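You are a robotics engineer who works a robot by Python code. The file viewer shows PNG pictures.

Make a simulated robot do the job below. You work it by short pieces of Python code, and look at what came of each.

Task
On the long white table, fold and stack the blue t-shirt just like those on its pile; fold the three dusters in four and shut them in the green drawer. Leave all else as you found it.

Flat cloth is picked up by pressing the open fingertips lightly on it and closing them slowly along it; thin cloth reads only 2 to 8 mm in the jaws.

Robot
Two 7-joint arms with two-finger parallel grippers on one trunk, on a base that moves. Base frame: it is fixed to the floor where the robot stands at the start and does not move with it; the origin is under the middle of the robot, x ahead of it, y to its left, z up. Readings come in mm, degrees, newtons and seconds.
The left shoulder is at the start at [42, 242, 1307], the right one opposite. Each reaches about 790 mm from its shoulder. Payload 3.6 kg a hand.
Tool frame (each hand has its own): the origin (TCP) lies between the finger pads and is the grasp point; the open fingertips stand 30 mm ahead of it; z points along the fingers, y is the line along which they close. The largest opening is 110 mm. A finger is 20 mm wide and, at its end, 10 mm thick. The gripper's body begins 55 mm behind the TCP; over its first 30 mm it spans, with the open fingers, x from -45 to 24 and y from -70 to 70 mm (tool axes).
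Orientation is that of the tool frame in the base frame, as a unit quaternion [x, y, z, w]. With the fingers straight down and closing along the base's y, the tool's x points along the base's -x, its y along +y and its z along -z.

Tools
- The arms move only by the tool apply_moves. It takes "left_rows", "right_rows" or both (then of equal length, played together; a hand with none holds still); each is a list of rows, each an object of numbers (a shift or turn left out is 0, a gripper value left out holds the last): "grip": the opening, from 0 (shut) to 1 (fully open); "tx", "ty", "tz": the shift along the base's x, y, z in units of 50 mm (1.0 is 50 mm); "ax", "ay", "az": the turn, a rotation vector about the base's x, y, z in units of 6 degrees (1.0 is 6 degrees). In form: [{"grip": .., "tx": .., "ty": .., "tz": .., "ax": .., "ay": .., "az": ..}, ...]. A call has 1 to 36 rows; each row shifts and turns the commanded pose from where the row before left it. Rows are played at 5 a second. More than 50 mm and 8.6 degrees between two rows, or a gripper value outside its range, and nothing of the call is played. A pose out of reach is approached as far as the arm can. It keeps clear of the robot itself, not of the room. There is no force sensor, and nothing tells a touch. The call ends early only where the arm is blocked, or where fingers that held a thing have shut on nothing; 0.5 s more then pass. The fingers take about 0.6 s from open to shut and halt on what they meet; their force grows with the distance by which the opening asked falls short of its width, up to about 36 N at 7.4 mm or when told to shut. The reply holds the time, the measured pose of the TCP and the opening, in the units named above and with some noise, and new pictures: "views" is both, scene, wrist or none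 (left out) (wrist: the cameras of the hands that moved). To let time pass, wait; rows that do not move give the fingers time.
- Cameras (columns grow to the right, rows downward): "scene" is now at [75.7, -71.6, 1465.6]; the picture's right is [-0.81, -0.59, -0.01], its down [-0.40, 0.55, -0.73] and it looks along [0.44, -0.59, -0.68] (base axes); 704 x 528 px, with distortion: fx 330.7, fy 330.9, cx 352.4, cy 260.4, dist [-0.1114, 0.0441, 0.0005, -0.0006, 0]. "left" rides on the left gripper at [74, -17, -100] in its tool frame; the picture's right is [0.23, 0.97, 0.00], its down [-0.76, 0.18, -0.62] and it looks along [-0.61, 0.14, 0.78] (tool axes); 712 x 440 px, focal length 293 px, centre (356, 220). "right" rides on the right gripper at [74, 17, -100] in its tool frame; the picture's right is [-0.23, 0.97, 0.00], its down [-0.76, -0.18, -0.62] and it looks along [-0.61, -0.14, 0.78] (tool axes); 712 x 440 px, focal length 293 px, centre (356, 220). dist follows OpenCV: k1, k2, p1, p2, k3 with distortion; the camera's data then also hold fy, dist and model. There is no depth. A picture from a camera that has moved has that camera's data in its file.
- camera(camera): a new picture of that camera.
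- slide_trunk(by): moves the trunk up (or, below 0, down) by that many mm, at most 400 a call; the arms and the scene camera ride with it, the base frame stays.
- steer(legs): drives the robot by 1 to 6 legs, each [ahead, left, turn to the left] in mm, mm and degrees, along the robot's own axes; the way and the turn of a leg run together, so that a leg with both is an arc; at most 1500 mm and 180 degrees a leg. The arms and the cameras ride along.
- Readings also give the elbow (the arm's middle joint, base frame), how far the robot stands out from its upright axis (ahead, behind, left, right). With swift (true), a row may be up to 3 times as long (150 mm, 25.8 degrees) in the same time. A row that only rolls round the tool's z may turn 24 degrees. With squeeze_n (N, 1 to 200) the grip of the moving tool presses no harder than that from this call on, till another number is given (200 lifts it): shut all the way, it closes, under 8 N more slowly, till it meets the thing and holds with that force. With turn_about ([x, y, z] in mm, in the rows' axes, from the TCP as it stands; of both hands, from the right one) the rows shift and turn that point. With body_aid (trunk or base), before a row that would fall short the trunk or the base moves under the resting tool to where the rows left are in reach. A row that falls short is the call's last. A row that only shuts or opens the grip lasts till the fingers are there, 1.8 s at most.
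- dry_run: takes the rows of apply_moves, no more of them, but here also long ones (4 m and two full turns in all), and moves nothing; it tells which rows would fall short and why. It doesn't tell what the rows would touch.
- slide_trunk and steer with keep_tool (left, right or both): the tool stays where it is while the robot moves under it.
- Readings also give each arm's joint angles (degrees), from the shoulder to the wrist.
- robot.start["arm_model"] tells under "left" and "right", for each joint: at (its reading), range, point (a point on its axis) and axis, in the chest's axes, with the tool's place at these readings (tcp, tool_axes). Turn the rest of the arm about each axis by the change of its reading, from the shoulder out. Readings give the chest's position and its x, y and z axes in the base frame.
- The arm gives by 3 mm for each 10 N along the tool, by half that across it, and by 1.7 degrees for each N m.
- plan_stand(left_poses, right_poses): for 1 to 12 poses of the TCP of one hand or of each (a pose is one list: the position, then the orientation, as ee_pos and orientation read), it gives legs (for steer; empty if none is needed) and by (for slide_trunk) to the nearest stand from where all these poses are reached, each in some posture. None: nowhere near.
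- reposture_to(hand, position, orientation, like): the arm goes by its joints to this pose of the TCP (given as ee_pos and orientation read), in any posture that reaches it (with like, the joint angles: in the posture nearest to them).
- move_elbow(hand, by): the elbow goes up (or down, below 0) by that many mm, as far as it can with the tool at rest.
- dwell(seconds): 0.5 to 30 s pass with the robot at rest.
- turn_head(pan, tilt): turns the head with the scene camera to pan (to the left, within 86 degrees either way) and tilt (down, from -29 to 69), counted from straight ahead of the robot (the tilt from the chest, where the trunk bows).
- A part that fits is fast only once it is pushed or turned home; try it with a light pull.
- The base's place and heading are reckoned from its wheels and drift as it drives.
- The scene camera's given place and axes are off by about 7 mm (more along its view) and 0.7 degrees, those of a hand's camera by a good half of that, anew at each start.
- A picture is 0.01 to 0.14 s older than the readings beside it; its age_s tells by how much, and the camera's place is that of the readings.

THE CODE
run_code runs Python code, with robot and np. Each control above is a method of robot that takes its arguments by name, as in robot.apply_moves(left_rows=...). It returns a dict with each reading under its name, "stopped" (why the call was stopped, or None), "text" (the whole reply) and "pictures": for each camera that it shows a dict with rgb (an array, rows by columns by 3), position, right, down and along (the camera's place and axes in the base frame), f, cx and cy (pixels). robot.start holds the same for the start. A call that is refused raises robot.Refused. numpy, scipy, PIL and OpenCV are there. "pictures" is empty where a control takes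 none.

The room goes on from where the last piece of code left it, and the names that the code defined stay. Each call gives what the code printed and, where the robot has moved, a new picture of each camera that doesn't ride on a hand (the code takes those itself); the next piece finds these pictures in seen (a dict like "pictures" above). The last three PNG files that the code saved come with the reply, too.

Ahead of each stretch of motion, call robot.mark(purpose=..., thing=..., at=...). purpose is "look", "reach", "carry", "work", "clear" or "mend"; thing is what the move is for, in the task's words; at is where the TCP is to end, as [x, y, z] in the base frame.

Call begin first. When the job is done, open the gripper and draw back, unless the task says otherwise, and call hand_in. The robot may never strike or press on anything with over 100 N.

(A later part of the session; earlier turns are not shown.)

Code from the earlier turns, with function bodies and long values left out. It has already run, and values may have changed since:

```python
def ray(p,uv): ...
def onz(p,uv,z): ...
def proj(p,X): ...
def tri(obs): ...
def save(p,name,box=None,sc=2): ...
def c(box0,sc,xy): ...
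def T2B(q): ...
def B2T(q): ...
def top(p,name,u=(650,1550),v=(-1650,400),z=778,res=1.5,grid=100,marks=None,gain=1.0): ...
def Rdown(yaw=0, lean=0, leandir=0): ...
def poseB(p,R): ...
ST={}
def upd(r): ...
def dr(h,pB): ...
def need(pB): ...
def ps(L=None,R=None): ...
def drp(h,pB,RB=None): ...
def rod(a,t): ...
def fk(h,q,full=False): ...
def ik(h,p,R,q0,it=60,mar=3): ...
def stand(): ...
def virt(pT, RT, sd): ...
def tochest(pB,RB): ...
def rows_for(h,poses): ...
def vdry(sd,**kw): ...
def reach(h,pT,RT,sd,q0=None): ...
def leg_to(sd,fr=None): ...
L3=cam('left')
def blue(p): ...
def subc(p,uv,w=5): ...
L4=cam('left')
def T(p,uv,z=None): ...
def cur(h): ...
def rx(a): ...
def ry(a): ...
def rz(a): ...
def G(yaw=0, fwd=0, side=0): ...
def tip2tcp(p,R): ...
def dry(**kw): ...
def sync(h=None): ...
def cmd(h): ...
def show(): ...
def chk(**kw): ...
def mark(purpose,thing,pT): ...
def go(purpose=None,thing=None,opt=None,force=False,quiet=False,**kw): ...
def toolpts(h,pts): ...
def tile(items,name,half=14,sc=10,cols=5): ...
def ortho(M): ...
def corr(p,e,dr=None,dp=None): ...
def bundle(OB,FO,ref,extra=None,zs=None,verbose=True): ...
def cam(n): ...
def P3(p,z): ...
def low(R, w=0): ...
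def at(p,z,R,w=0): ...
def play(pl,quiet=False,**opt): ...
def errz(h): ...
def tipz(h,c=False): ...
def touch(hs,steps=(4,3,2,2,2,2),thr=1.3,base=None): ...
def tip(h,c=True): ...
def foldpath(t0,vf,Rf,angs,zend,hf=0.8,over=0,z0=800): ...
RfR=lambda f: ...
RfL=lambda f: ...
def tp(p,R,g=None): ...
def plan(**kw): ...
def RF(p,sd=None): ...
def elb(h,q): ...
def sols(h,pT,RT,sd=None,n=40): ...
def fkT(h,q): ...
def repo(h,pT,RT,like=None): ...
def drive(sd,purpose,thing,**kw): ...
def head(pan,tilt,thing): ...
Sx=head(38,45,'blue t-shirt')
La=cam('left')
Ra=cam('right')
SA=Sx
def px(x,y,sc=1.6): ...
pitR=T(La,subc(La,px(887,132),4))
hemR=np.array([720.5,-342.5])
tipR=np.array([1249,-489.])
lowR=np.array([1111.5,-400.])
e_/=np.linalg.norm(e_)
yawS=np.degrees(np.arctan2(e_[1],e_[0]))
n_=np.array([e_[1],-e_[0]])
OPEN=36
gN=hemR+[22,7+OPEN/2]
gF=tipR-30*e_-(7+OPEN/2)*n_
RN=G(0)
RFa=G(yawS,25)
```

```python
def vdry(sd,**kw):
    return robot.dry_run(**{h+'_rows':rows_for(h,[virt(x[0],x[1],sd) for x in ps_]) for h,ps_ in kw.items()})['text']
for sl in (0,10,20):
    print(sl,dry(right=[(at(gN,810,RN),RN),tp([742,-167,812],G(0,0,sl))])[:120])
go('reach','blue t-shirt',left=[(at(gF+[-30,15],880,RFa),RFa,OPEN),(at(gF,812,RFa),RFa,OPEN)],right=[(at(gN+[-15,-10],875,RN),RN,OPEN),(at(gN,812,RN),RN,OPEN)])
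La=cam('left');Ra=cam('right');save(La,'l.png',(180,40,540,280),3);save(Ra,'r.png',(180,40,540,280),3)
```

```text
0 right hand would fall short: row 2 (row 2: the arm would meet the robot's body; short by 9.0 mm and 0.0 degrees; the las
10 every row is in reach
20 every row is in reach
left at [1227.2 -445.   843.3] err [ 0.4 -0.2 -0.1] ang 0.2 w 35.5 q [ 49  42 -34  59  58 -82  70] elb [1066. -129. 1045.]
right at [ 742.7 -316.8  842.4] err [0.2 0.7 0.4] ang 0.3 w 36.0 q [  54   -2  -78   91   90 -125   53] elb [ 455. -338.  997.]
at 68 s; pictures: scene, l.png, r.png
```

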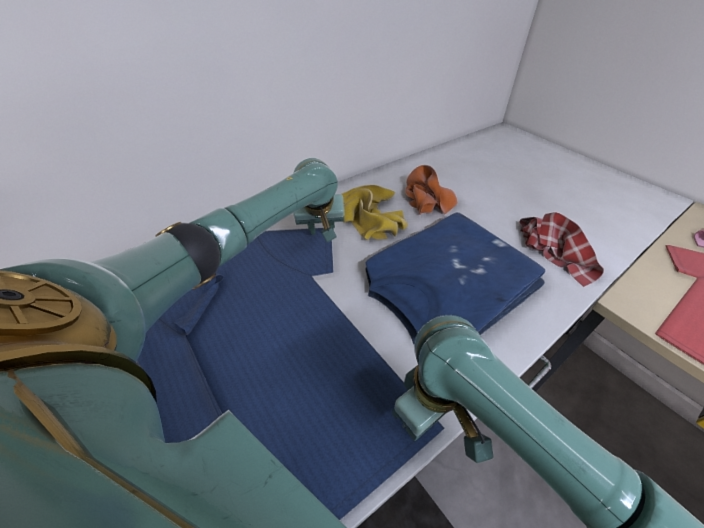

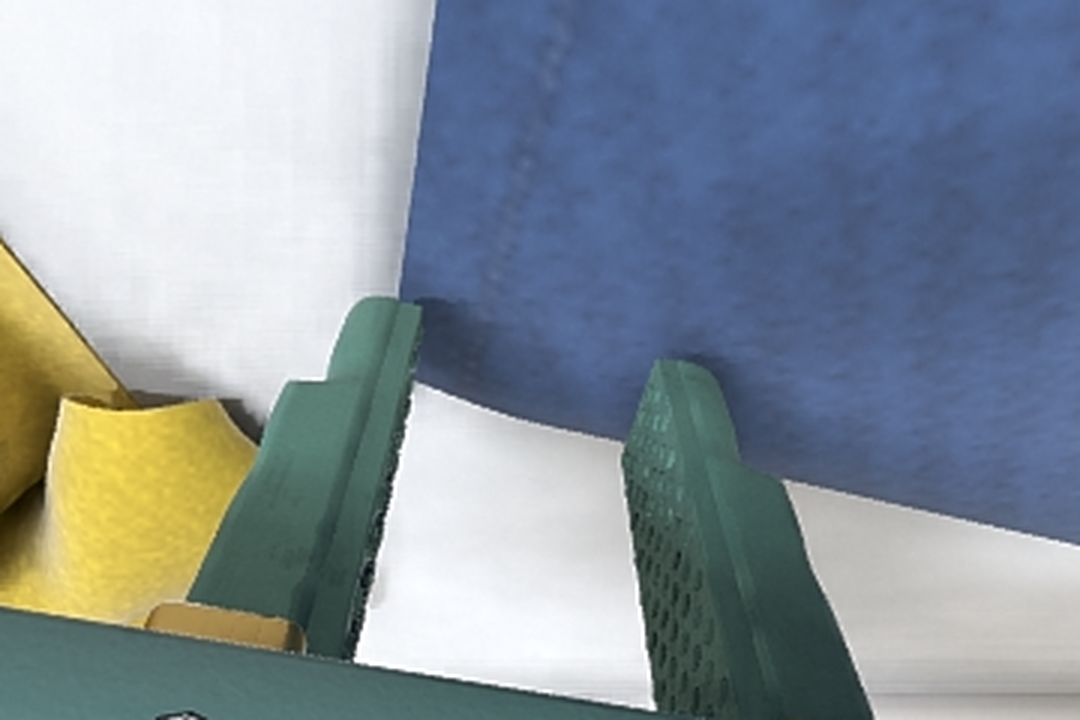

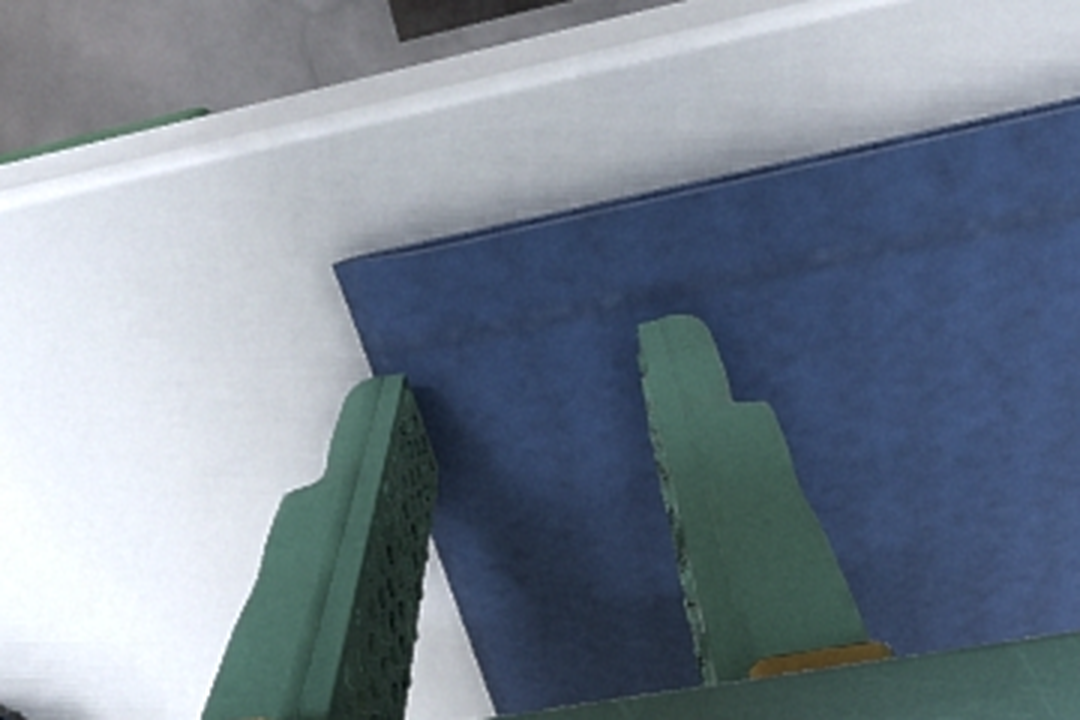

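```python
E1=T(La,(180+435/3,40));E2=T(La,(180+402/3,40+295/3));print(E1,E2,'edge beyond outer pad',(E2[:2]-(tip('left',False)[:2]+n_*(OPEN/2+1.5)))@n_)
Hc=T(Ra,(180+334/3,40+264/3));print(Hc,'near edge beyond pad',(tip('right',False)[1]-OPEN/2-1.5)-Hc[1])
dF=7-(E2[:2]-(tip('left',False)[:2]+n_*(OPEN/2+1.5)))@n_;dN=7-((tip('right',False)[1]-OPEN/2-1.5)-Hc[1]);print(dF,dN)
mark('reach','blue t-shirt',at(gN,799,RN))
go(left=[(cmd('left')[0]-P3(dF*n_,6),None)],right=[(cmd('right')[0]+[0,dN,-6],None)],quiet=True)
touch(['left','right'],steps=(2,2,2,2,2,2),thr=1.5,base={'left':-0.3,'right':-0.3})
mark('work','blue t-shirt',cmd('right')[0]+[0,15,0])
go(nmin=6,ease=False,left=[(cmd('left')[0]-P3(15*n_,0),None,0)],right=[(cmd('right')[0]+[0,15,0],None,0)])
La=cam('left');Ra=cam('right');save(La,'l.png',(180,40,540,280),3);save(Ra,'r.png',(180,40,540,280),3)
```

```text
[1185.2 -445.8  799. ] [1229.6 -474.   799. ] edge beyond outer pad 3.5625598955691617
[ 717.7 -344.4  799. ] near edge beyond pad 8.072886400940263
3.4374401044308383 -1.0728864009402628
{'left': ('cmd 804.0', 'meas 803.7', 'lag -0.0'), 'right': ('cmd 804.0', 'meas 804.9', 'lag 1.2')}
{'left': ('cmd 802.0', 'meas 802.5', 'lag 0.9'), 'right': ('cmd 802.0', 'meas 804.0', 'lag 2.4')}
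{'left': ('cmd 800.0', 'meas 801.1', 'lag 1.5')}
{'left': ('cmd 798.0', 'meas 801.0', 'lag 3.3')}
left at [1235.4 -429.8  832. ] err [-1.4 -0.4  2.6] ang 0.4 w 3.1 q [ 46  44 -33  60  58 -79  69] elb [1071. -116. 1041.]
right at [ 742.6 -303.4  834.4] err [0.1 0.2 2.4] ang 0.3 w 3.8 q [  52   -2  -80   92   88 -124   54] elb [ 456. -333.  992.]
at 73 s; pictures: scene, l.png, r.png
```

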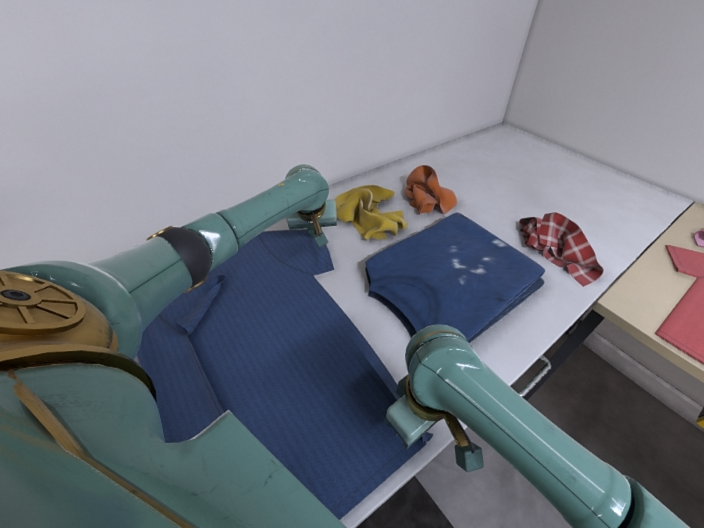

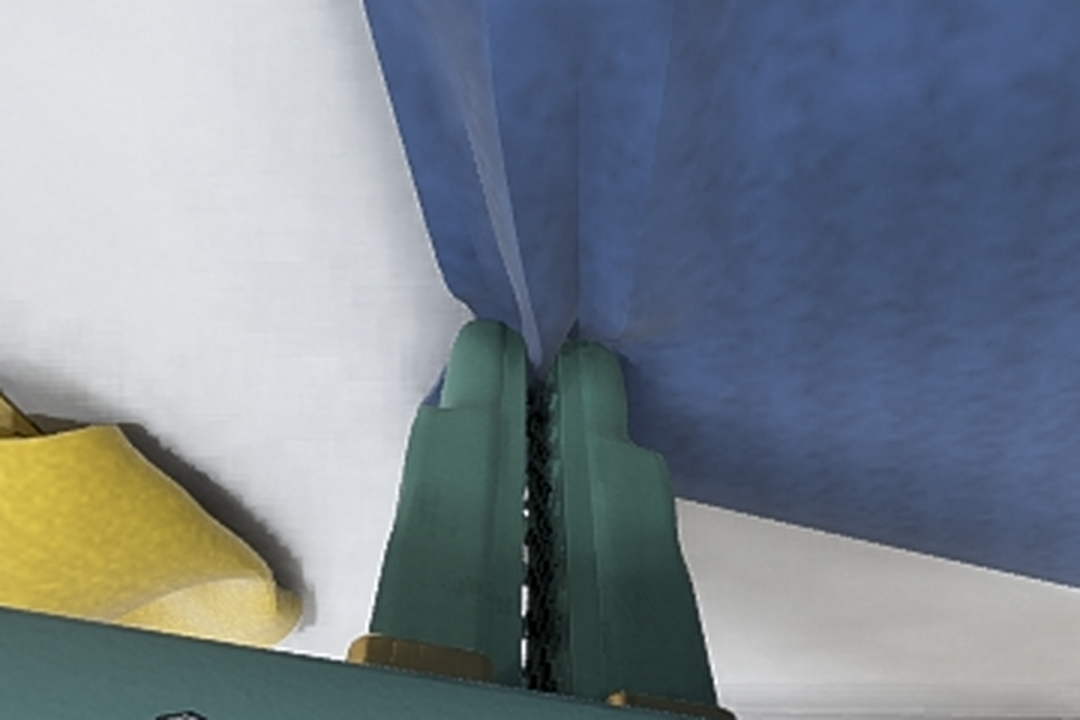

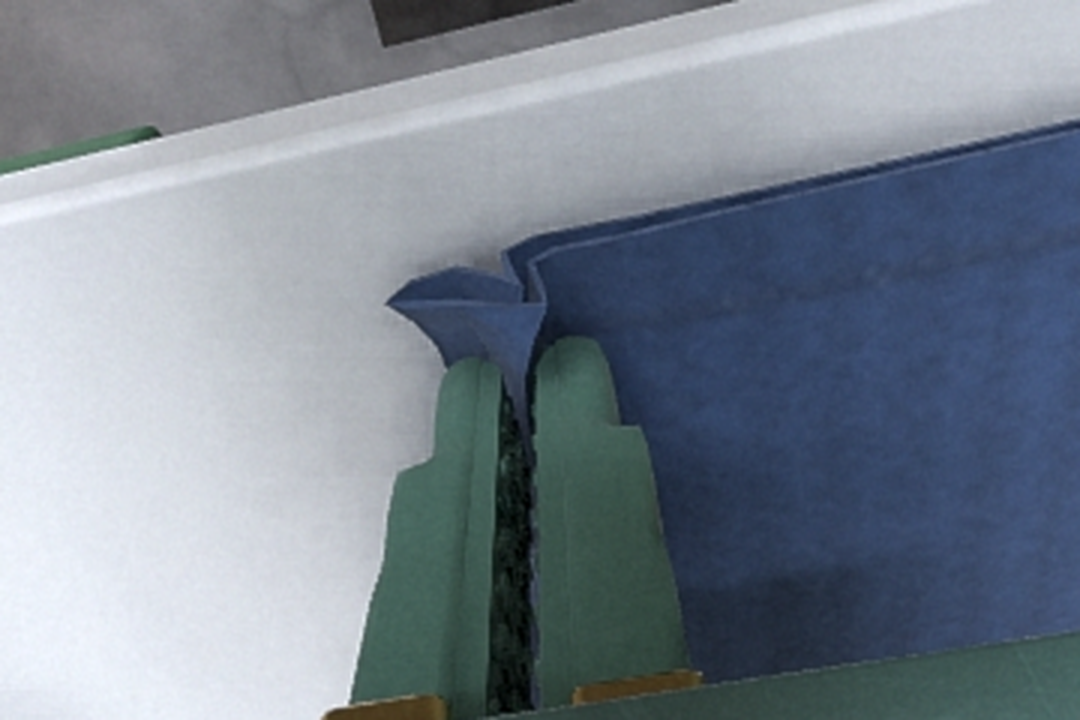

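```python
tF=tip('left');tN=tip('right');print(tF,tN)
RfF=lambda f:G(yawS*(1-2*f),25+10*np.sin(np.pi*f),-45*f)
RfN=lambda f:G(0,0,10*f*f)
A=[20,45,70,90,110,135,160,180]
pF=foldpath(tF,-256,RfF,A,817,0.6,0,801);pN=foldpath(tN,-235.5,RfN,A,816,0.65,0,804)
if go('work','blue t-shirt',step=30,left=pF,right=pN):
    La=cam('left');Ra=cam('right');Sx=cam('scene');save(La,'l.png',sc=1.6);save(Ra,'r.png',sc=1.6);top(Sx,'a.png',u=(650,1500),v=(-500,200),z=803,res=1,gain=1.5)
```

```text
[1247.4 -436.2  802.2] [ 742.5 -303.6  802. ]
left at [1225.8  -66.3  842.5] err [-0.6  0.2 -0.2] ang 0.3 w 3.1 q [ 129  145 -145  118   15  -52  150] elb [ 964.  233. 1058.]
right at [ 742.7 -171.8  846.4] err [ 0.2  0.8 -0. ] ang 0.3 w 3.8 q [  47   -7  -87  101   95 -127   71] elb [ 475. -301.  973.]
at 77 s; pictures: scene, l.png, r.png, a.png
```

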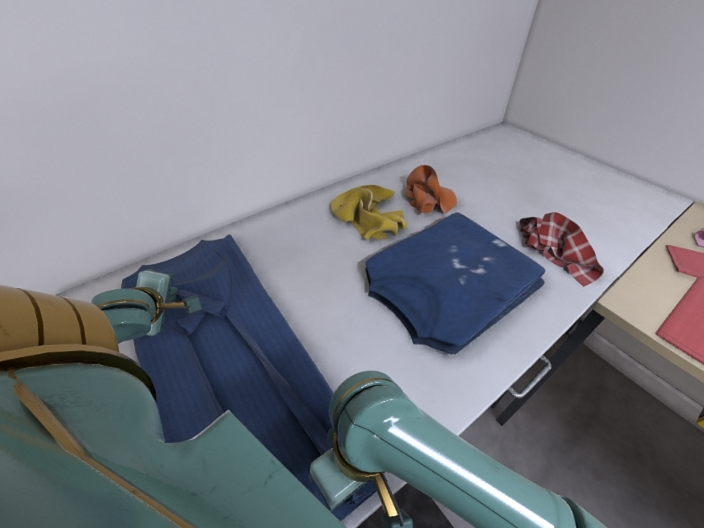

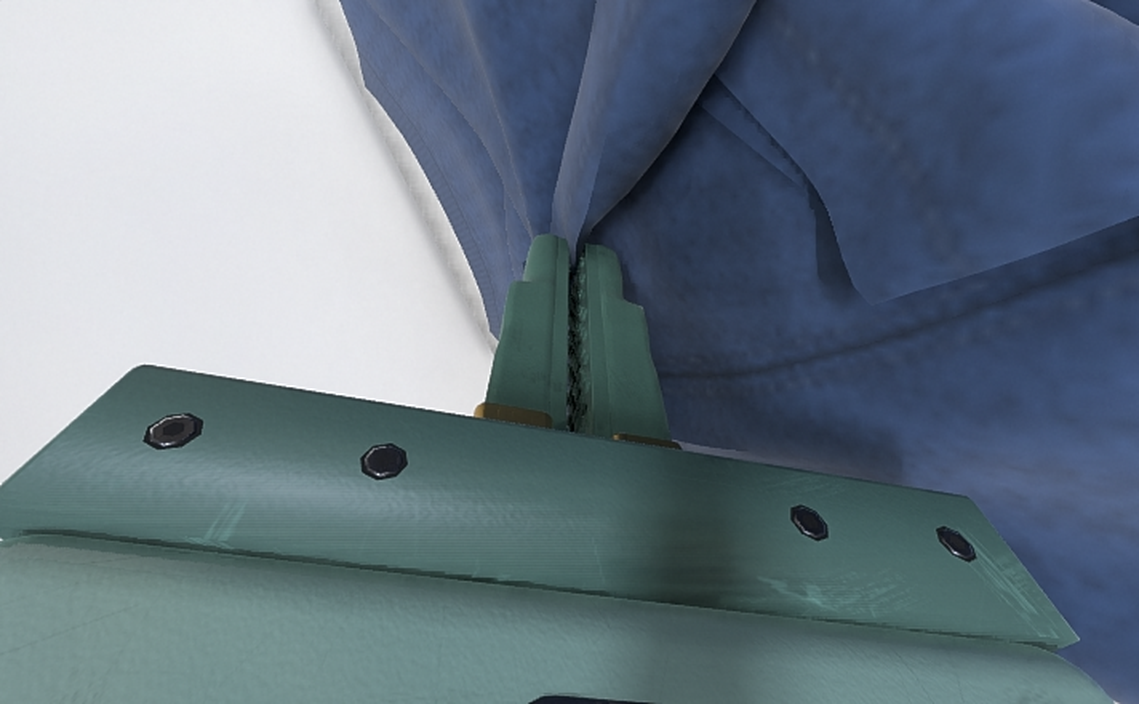

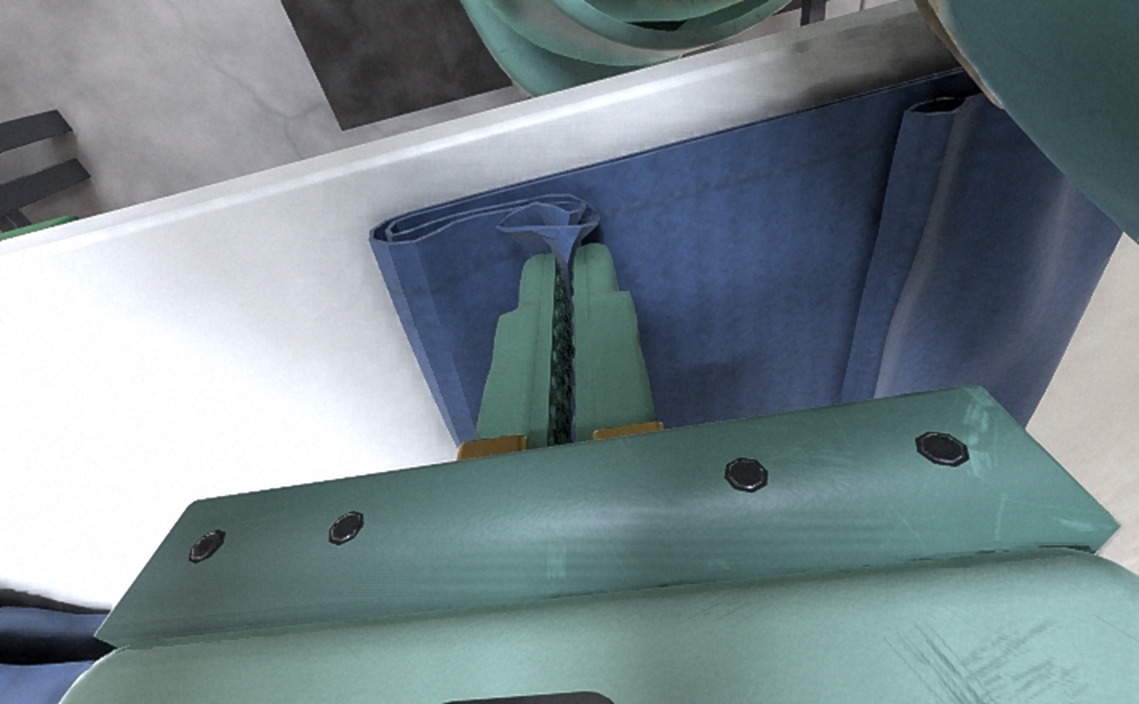

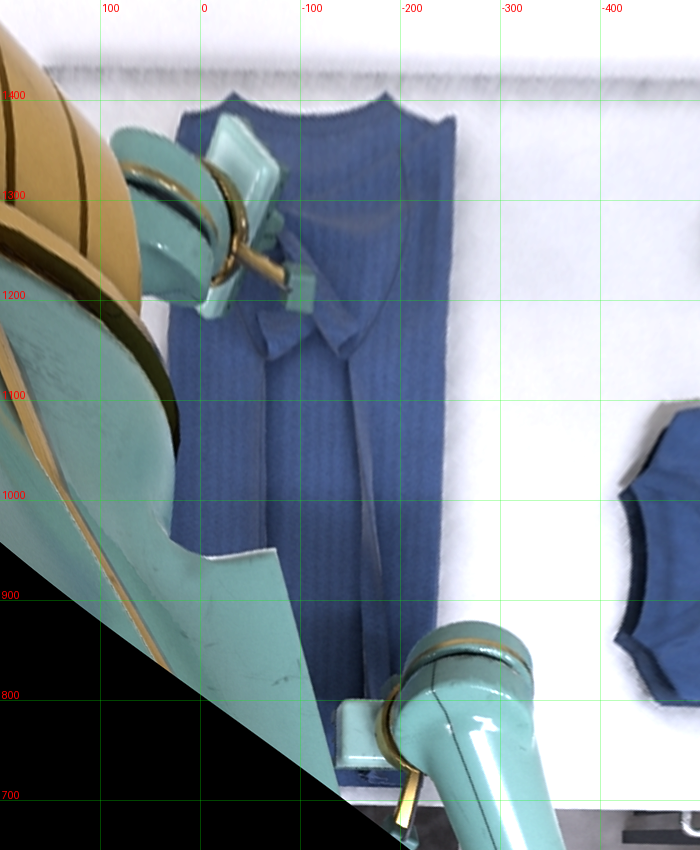

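```python
tN=tip('right');tF=tip('left');RF1=cmd('left')[1]
w=dict(right=[tp(tN+[0,14,3],G(0,0,14),34),tp(tN+[0,52,8],G(0,0,28),34),tp(tN+[0,30,60],G(0,0,28),34)],
       left=[tp(tF+[-4,10,10],RF1,30),tp(tF+[-10,20,40],G(28,22,-35),30),tp(tF+[-25,-10,95],G(20,18,-20),34)])
if go('clear','blue t-shirt',step=20,**w):
    La=cam('left');Ra=cam('right');Sx=cam('scene');save(La,'l.png',sc=1.6);save(Ra,'r.png',sc=1.6)
```

```text
NOT PLAYED: right hand would fall short: row 6, 7, 8 (row 6: the arm would meet the robot's body; short by 3.0 mm and 0.0 degrees; another posture of the arm reaches the last pose; with body_aid the robot looks for a place from which the rows are in reach)
at 77 s; pictures: scene
```

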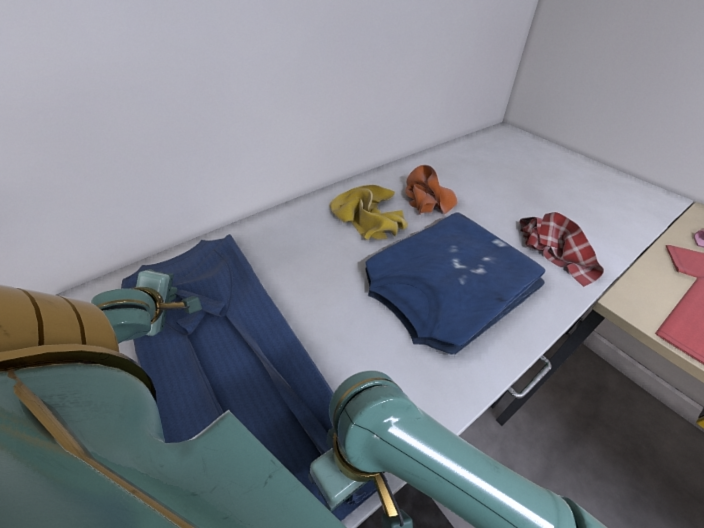

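```python
w=dict(right=[tp(tN+[0,14,3],G(0,0,14),34),tp(tN+[0,48,8],G(0,0,30),34),tp(tN+[5,10,60],G(0,0,28),34)],
       left=[tp(tF+[-4,10,10],RF1,30),tp(tF+[-10,20,40],G(28,22,-35),30),tp(tF+[-25,-10,95],G(20,18,-20),34)])
if go('clear','blue t-shirt',step=20,**w):
    La=cam('left');Ra=cam('right');Sx=cam('scene');save(La,'l.png',sc=1.6);save(Ra,'r.png',sc=1.6)
```

```text
left at [1210.4  -79.8  945.5] err [-0.  -0.1  0.2] ang 0.4 w 33.1 q [  89  125 -106  127   72  -64  131] elb [1052.  214. 1222.]
right at [ 747.8 -171.2  902.9] err [ 0.3  0.4 -0.5] ang 0.3 w 33.8 q [  51   -6  -78  100  115 -124   67] elb [ 475. -321.  991.]
at 79 s; pictures: scene, l.png, r.png
```

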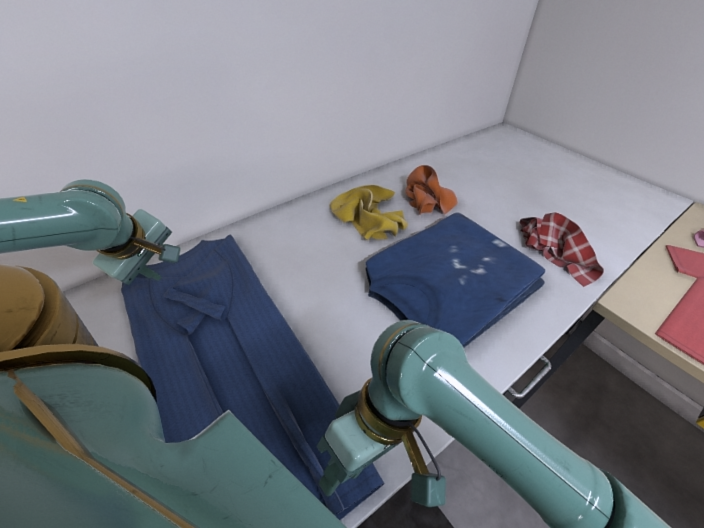

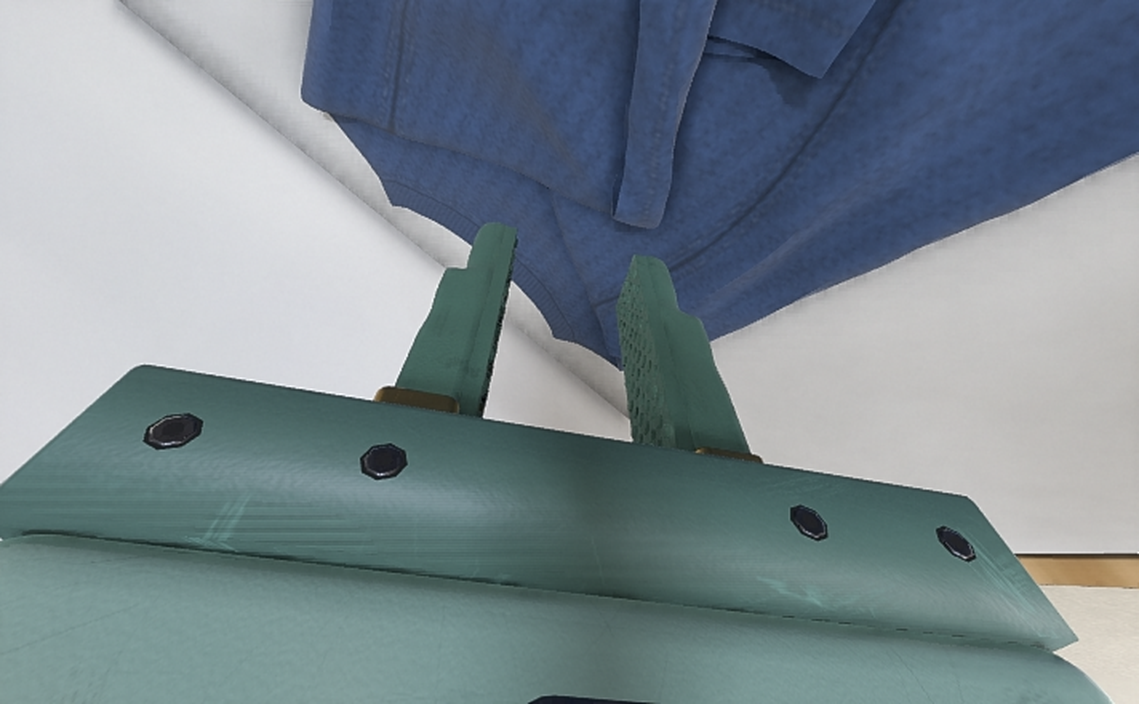

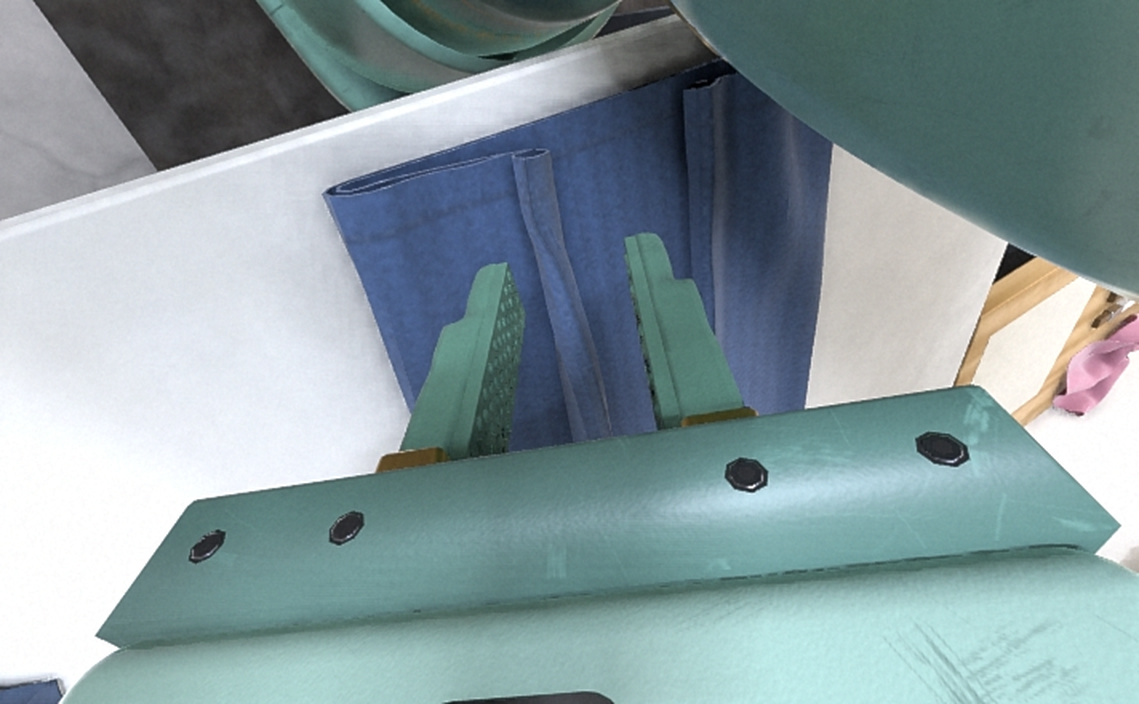

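```python
def GU(h,tilt=0,yaw=0):
    # closing along u, camera outward; tilt: fingers lean towards +u
    return rz(yaw)*ry(-tilt)*G(-90 if h=='left' else 90)
print(GU('left',30).apply([0,0,10]),GU('left').apply([10,0,0]))
for su in (300,340,380):
  for tl in (30,50,70):
    sd=np.array([su,-97,0.]);o={}
    for h,sg in(('left',1),('right',-1)):
        v=-97+sg*105
        o[h]=[tp([745,v,900],GU(h)),tp([745,v,803],GU(h)),tp([720,v,950],GU(h,tl/2)),tp([690,v,1130],GU(h,tl)),tp([820,v,1030],GU(h,tl/2)),tp([935,v,820],GU(h,0))]
    print(su,tl,vdry(sd,right=o['right'])[:230])
print(vdry(np.array([340,-97,0.]),left=[tp([745,8,900],GU('left'))]))
```

```text
[ 5.   0.  -8.7] [-0. 10.  0.]
300 30 right hand would fall short: row 6 (row 6: the arm is stretched; short by 7.0 mm and 0.0 degrees; the last pose is in reach with the trunk moved by -100.0 mm; with body_aid the robot looks for a place from which the rows are in re
300 50 right hand would fall short: row 4, 6 (row 4: joint 4 at its end (1 is at the shoulder); short by 75.0 mm and 10.0 degrees; the last pose is in reach with the trunk moved by -100.0 mm; with body_aid the robot looks for a place fro
300 70 right hand would fall short: row 4, 5, 6 (row 4: joint 4 at its end (1 is at the shoulder); short by 123.0 mm and 25.0 degrees; the last pose is in reach with the trunk moved by -100.0 mm; with body_aid the robot looks for a place
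340 30 every row is in reach
340 50 right hand would fall short: row 4, 5 (row 4: joint 4 at its end (1 is at the shoulder); short by 137.0 mm and 20.0 degrees; another posture of the arm reaches the last pose; with body_aid the robot looks for a place from which th
340 70 right hand would fall short: row 4, 5 (row 4: joint 4 at its end (1 is at the shoulder); short by 165.0 mm and 34.0 degrees; another posture of the arm reaches the last pose; with body_aid the robot looks for a place from which th
380 30 right hand would fall short: row 4, 5 (row 4: joint 4 at its end (1 is at the shoulder); short by 136.0 mm and 12.0 degrees; another posture of the arm reaches the last pose; with body_aid the robot looks for a place from which th
380 50 right hand would fall short: row 3, 4, 5 (row 3: joint 4 at its end (1 is at the shoulder); short by 8.0 mm and 1.0 degrees; another posture of the arm reaches the last pose; with body_aid the robot looks for a place from which th
380 70 right hand would fall short: row 3, 4, 5 (row 3: joint 4 at its end (1 is at the shoulder); short by 29.0 mm and 7.0 degrees; another posture of the arm reaches the last pose; with body_aid the robot looks for a place from which t
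left hand would fall short: row 1 (row 1: joint 2, 7 at its end (1 is at the shoulder); short by 432.0 mm and 144.0 degrees; another posture of the arm reaches the last pose; with body_aid the robot looks for a place from which the rows are in reach)
at 79 s; pictures: scene
```

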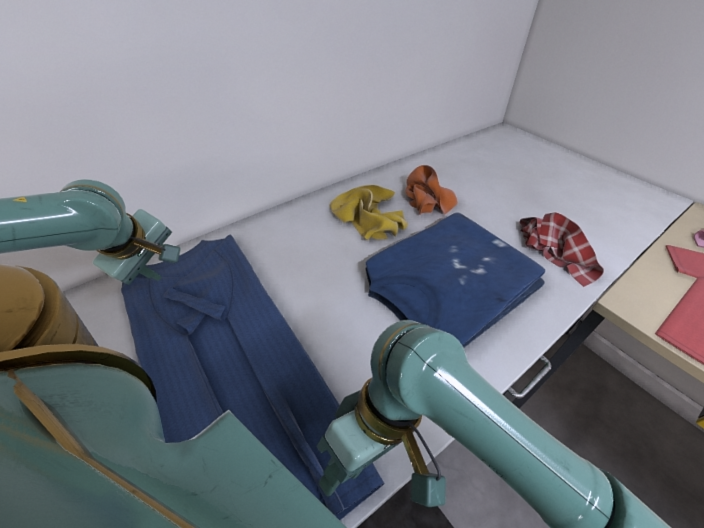

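```python
print('wood leg foot',T(L4,(603,225),0),T(L4,(705,20),0),T(L3,(607,205),0))
Sx=drive((328,-97,0),'reach','blue t-shirt')
tl_=[735,15,915]
o=[x for x in sols('left',tl_,GU('left')) if x[1][5]<0 and x[2]<1100];print(o[:4])
q0=np.array(ST['left_joint angles']);q1=np.array(o[0][1])
for f in np.linspace(0,1,6):
    x,R,P=fkT('left',q0+(q1-q0)*f);print(round(f,2),x,R.apply([0,0,10]),P[3])
print(cur('right')[0])
```

```text
wood leg foot [-457.9  899.     0. ] [-352.2  118.2    0. ] [-445.4  899.5    0. ]
['stands out: [360.0, 320.0, 620.0, 300.0]', 'cut short: leg 1'] None stand [335.2 -95.1   0.4]
[(27, [65, 32, -73, 117, 109, -125, 32], 1065), (27, [62, 31, -70, 117, 110, -130, 34], 1052), (27, [59, 30, -66, 117, 111, -135, 36], 1038), (27, [57, 29, -64, 117, 112, -137, 37], 1032)]
0.0 [573.8 499.1 941.4] [ 2.8  3.4 -9. ] [ 253.1  417.5 1223. ]
0.2 [651.6 447.3 933.6] [ 2.2  2.9 -9.3] [ 348.4  454.4 1217.4]
0.4 [712.9 363.9 919.3] [ 1.5  2.3 -9.6] [ 447.1  458.6 1193.9]
0.6 [748.4 256.9 905.7] [ 1.   1.7 -9.8] [ 536.7  430.1 1155.8]
0.8 [754.4 137.2 901.4] [ 0.4  1.  -9.9] [ 606.6  372.1 1109.4]
1.0 [732.9  16.4 914. ] [ -0.1  -0.1 -10. ] [ 649.8  291.1 1063.7]
[538.6  28.3 903.1]
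at 83 s; pictures: scene
```

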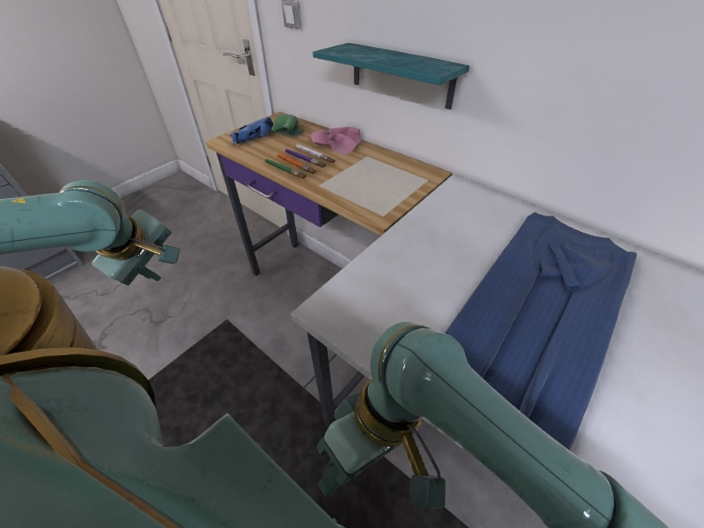

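```python
go('reach','blue t-shirt',right=[([640,-80,915],rz(90)*G(-10,0,10),44),([735,-200,915],GU('right'),44)])
mark('reach','blue t-shirt',tl_)
repo('left',tl_,GU('left'),[62,31,-70,117,110,-130,34])
Sx=head(0,45,'blue t-shirt')
top(Sx,'a.png',u=(650,1500),v=(-500,200),z=803,res=1,gain=1.5)
La=cam('left');Ra=cam('right');save(La,'l.png',sc=1.6);save(Ra,'r.png',sc=1.6)
```

```text
left at [563.  499.3 945.6] err [ 0.2  0.1 -0.1] ang 0.0 w 33.1 q [  89  125 -107  127   71  -64  131] elb [ 240.  417. 1222.]
right at [ 735.3 -200.6  915.2] err [ 0.3 -0.6  0.2] ang 0.3 w 43.0 q [  56   28  -62  114  111 -138   35] elb [ 627. -459. 1029.]
[] None
left at [734.8  14.6 914.5] err [0. 0. 0.] ang 0.0 w 33.1 q [  64   31  -72  114  109 -126   30] elb [ 638.  284. 1060.]
right at [ 735.5 -200.   915.1] err [0. 0. 0.] ang 0.0 w 43.0 q [  56   28  -62  114  111 -138   35] elb [ 629. -458. 1029.]
at 90 s; pictures: scene, a.png, l.png, r.png
```

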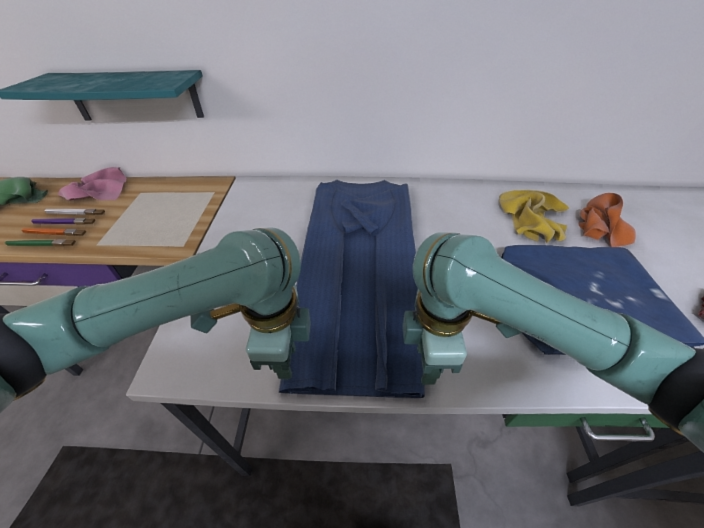

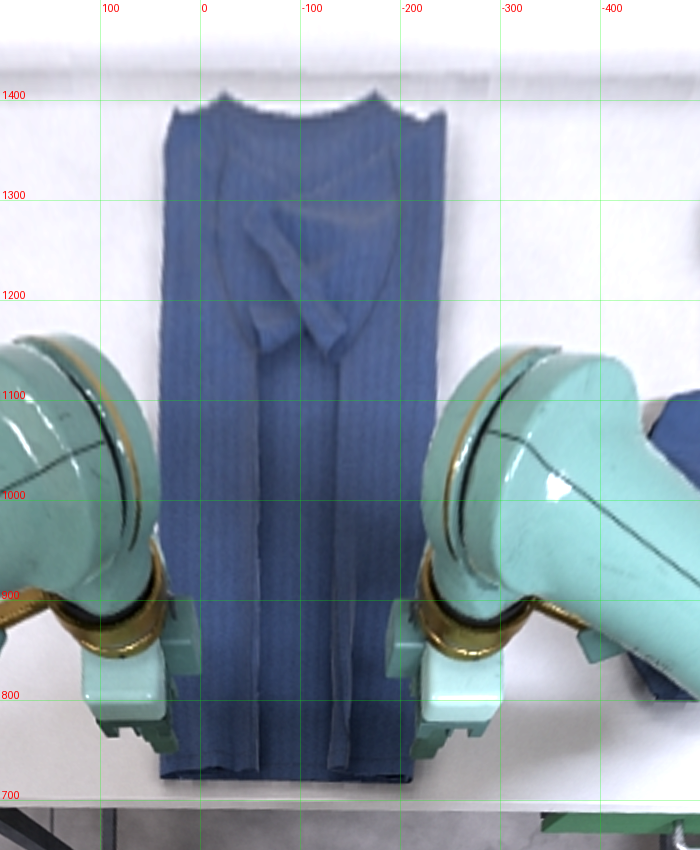

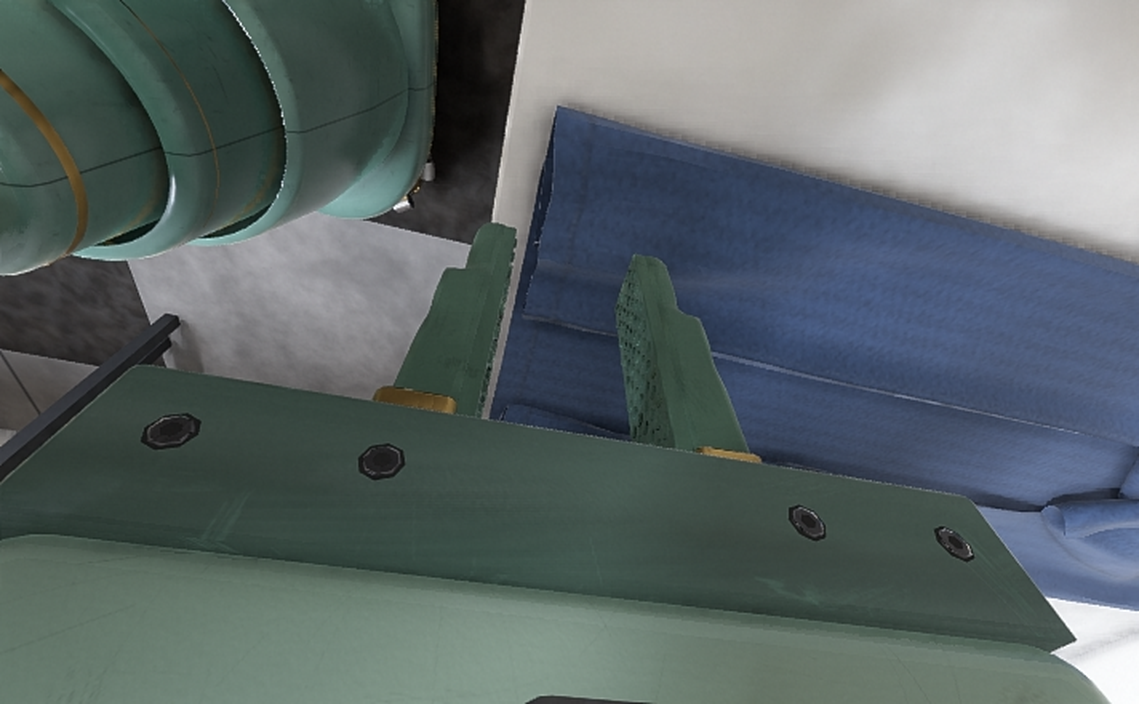

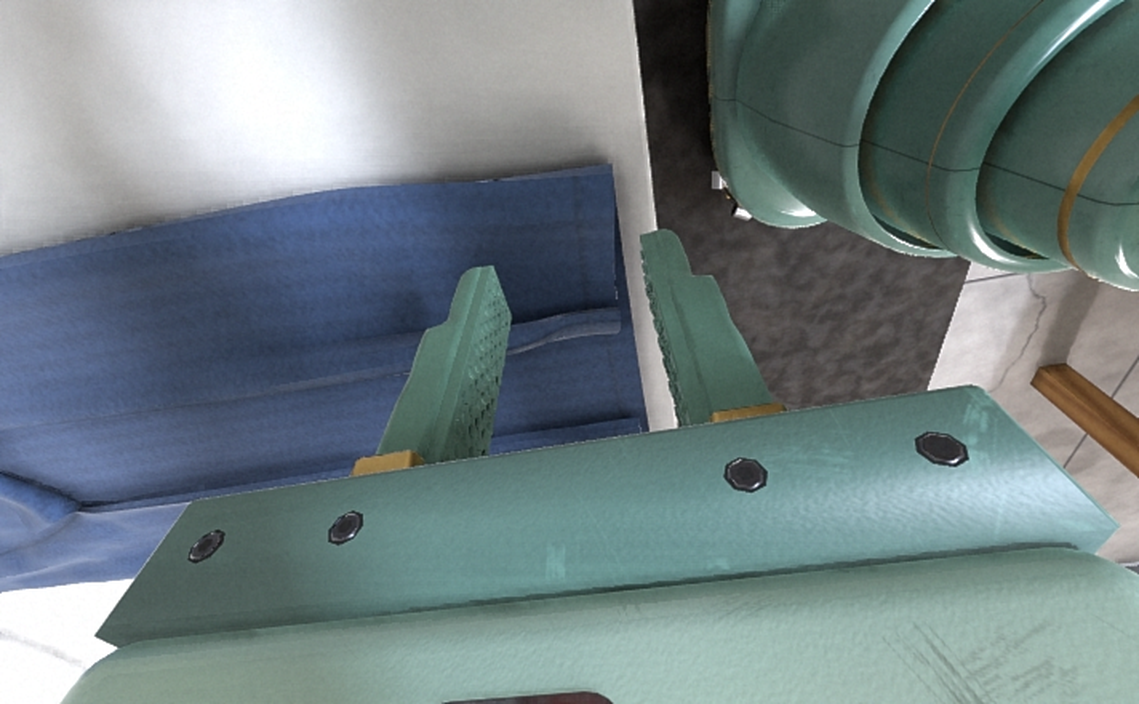

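```python
print('L corner',T(La,px(557,105),803),T(La,px(527,315),805),'R corner',T(Ra,px(611,164),803),T(Ra,px(620,330),805))
OPEN=46
go('reach','blue t-shirt',step=30,left=[(at([756,14],814,GU('left')),GU('left'),OPEN)],right=[(at([756,-185],818,GU('right')),GU('right'),OPEN)])
La=cam('left');Ra=cam('right');save(La,'l.png',(180,40,540,280),3);save(Ra,'r.png',(180,40,540,280),3)
```

```text
L corner [723.   42.6 803. ] [729. -59. 805.] R corner [ 715.6 -205.9  803. ] [ 726.2 -118.2  805. ]
left at [755.9  15.  844.6] err [-0.1  1.   0.6] ang 0.5 w 47.1 q [  54   28  -69  103   92 -118   16] elb [ 616.  269. 1019.]
right at [ 755.3 -185.4  847.5] err [-0.7 -0.4 -0.5] ang 0.2 w 45.1 q [  46   21  -58  103   92 -132   20] elb [ 601. -425.  984.]
at 92 s; pictures: scene, l.png, r.png
```

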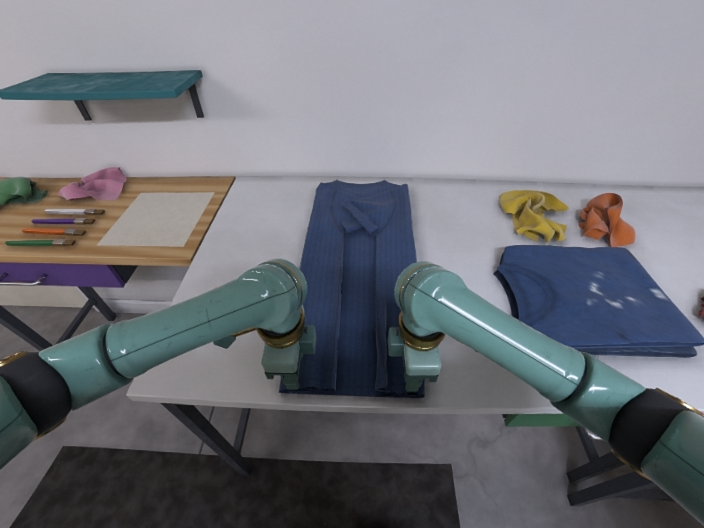

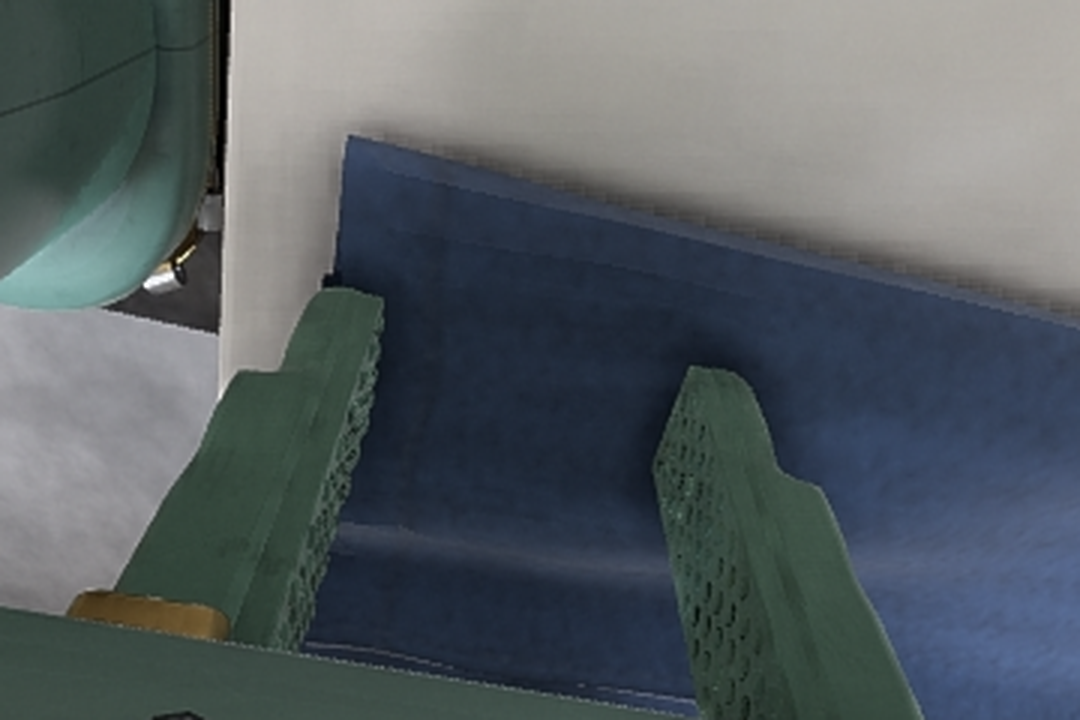

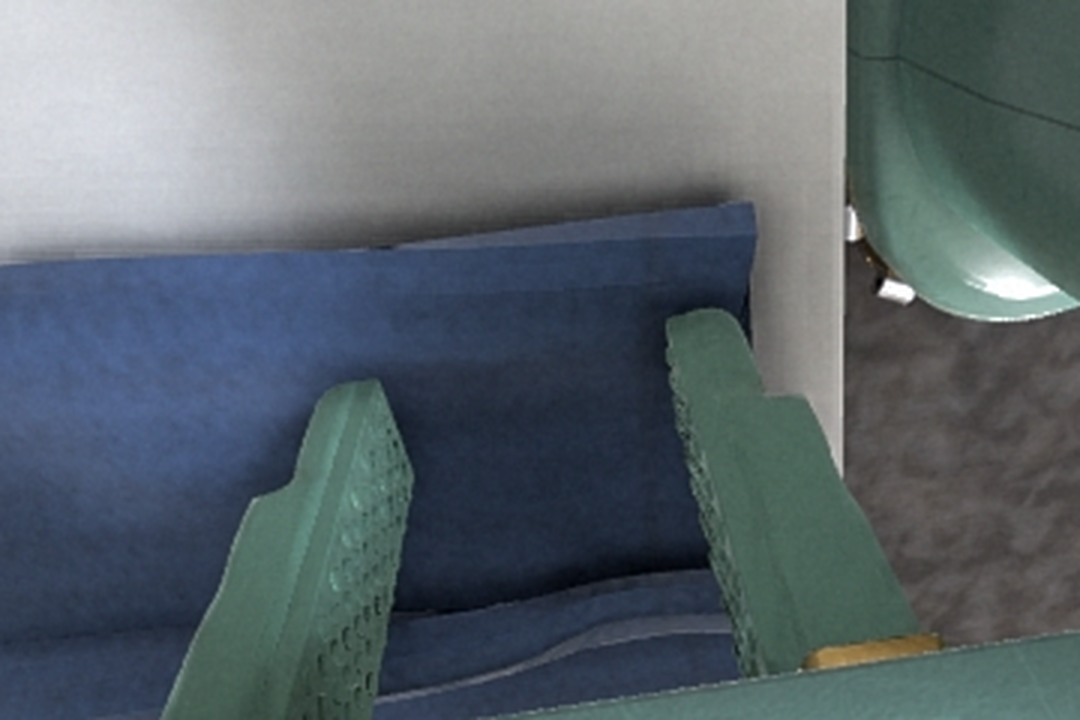

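```python
mark('reach','blue t-shirt',at([756,-180],803,GU('right')))
go(left=[(cmd('left')[0]+[1,0,-9],None)],right=[(cmd('right')[0]+[-2,5,-9],None)],quiet=True)
touch(['left','right'],steps=(2,2,2,2,2,2),thr=1.7,base={'left':0,'right':0})
mark('work','blue t-shirt',cmd('right')[0]+[18,0,0])
go(nmin=7,ease=False,left=[(cmd('left')[0]+[18,0,0],None,0)],right=[(cmd('right')[0]+[18,0,0],None,0)])
La=cam('left');Ra=cam('right');save(La,'l.png',(180,40,540,280),3);save(Ra,'r.png',(180,40,540,280),3)
```

```text
{'left': ('cmd 803.0', 'meas 803.0', 'lag 0.2'), 'right': ('cmd 807.0', 'meas 807.4', 'lag 0.4')}
{'left': ('cmd 801.0', 'meas 801.5', 'lag 0.8'), 'right': ('cmd 805.0', 'meas 806.5', 'lag 1.5')}
{'left': ('cmd 799.0', 'meas 800.9', 'lag 2.2'), 'right': ('cmd 803.0', 'meas 806.1', 'lag 3.1')}
left at [773.5  13.5 831.4] err [-1.5 -0.5  2.4] ang 0.3 w 8.2 q [  54   25  -68   97   90 -115   11] elb [ 619.  259. 1015.]
right at [ 770.8 -179.7  836.1] err [-1.2  0.3  3.1] ang 0.3 w 7.3 q [  46   19  -57   97   88 -128   14] elb [ 604. -413.  982.]
at 96 s; pictures: scene, l.png, r.png
```

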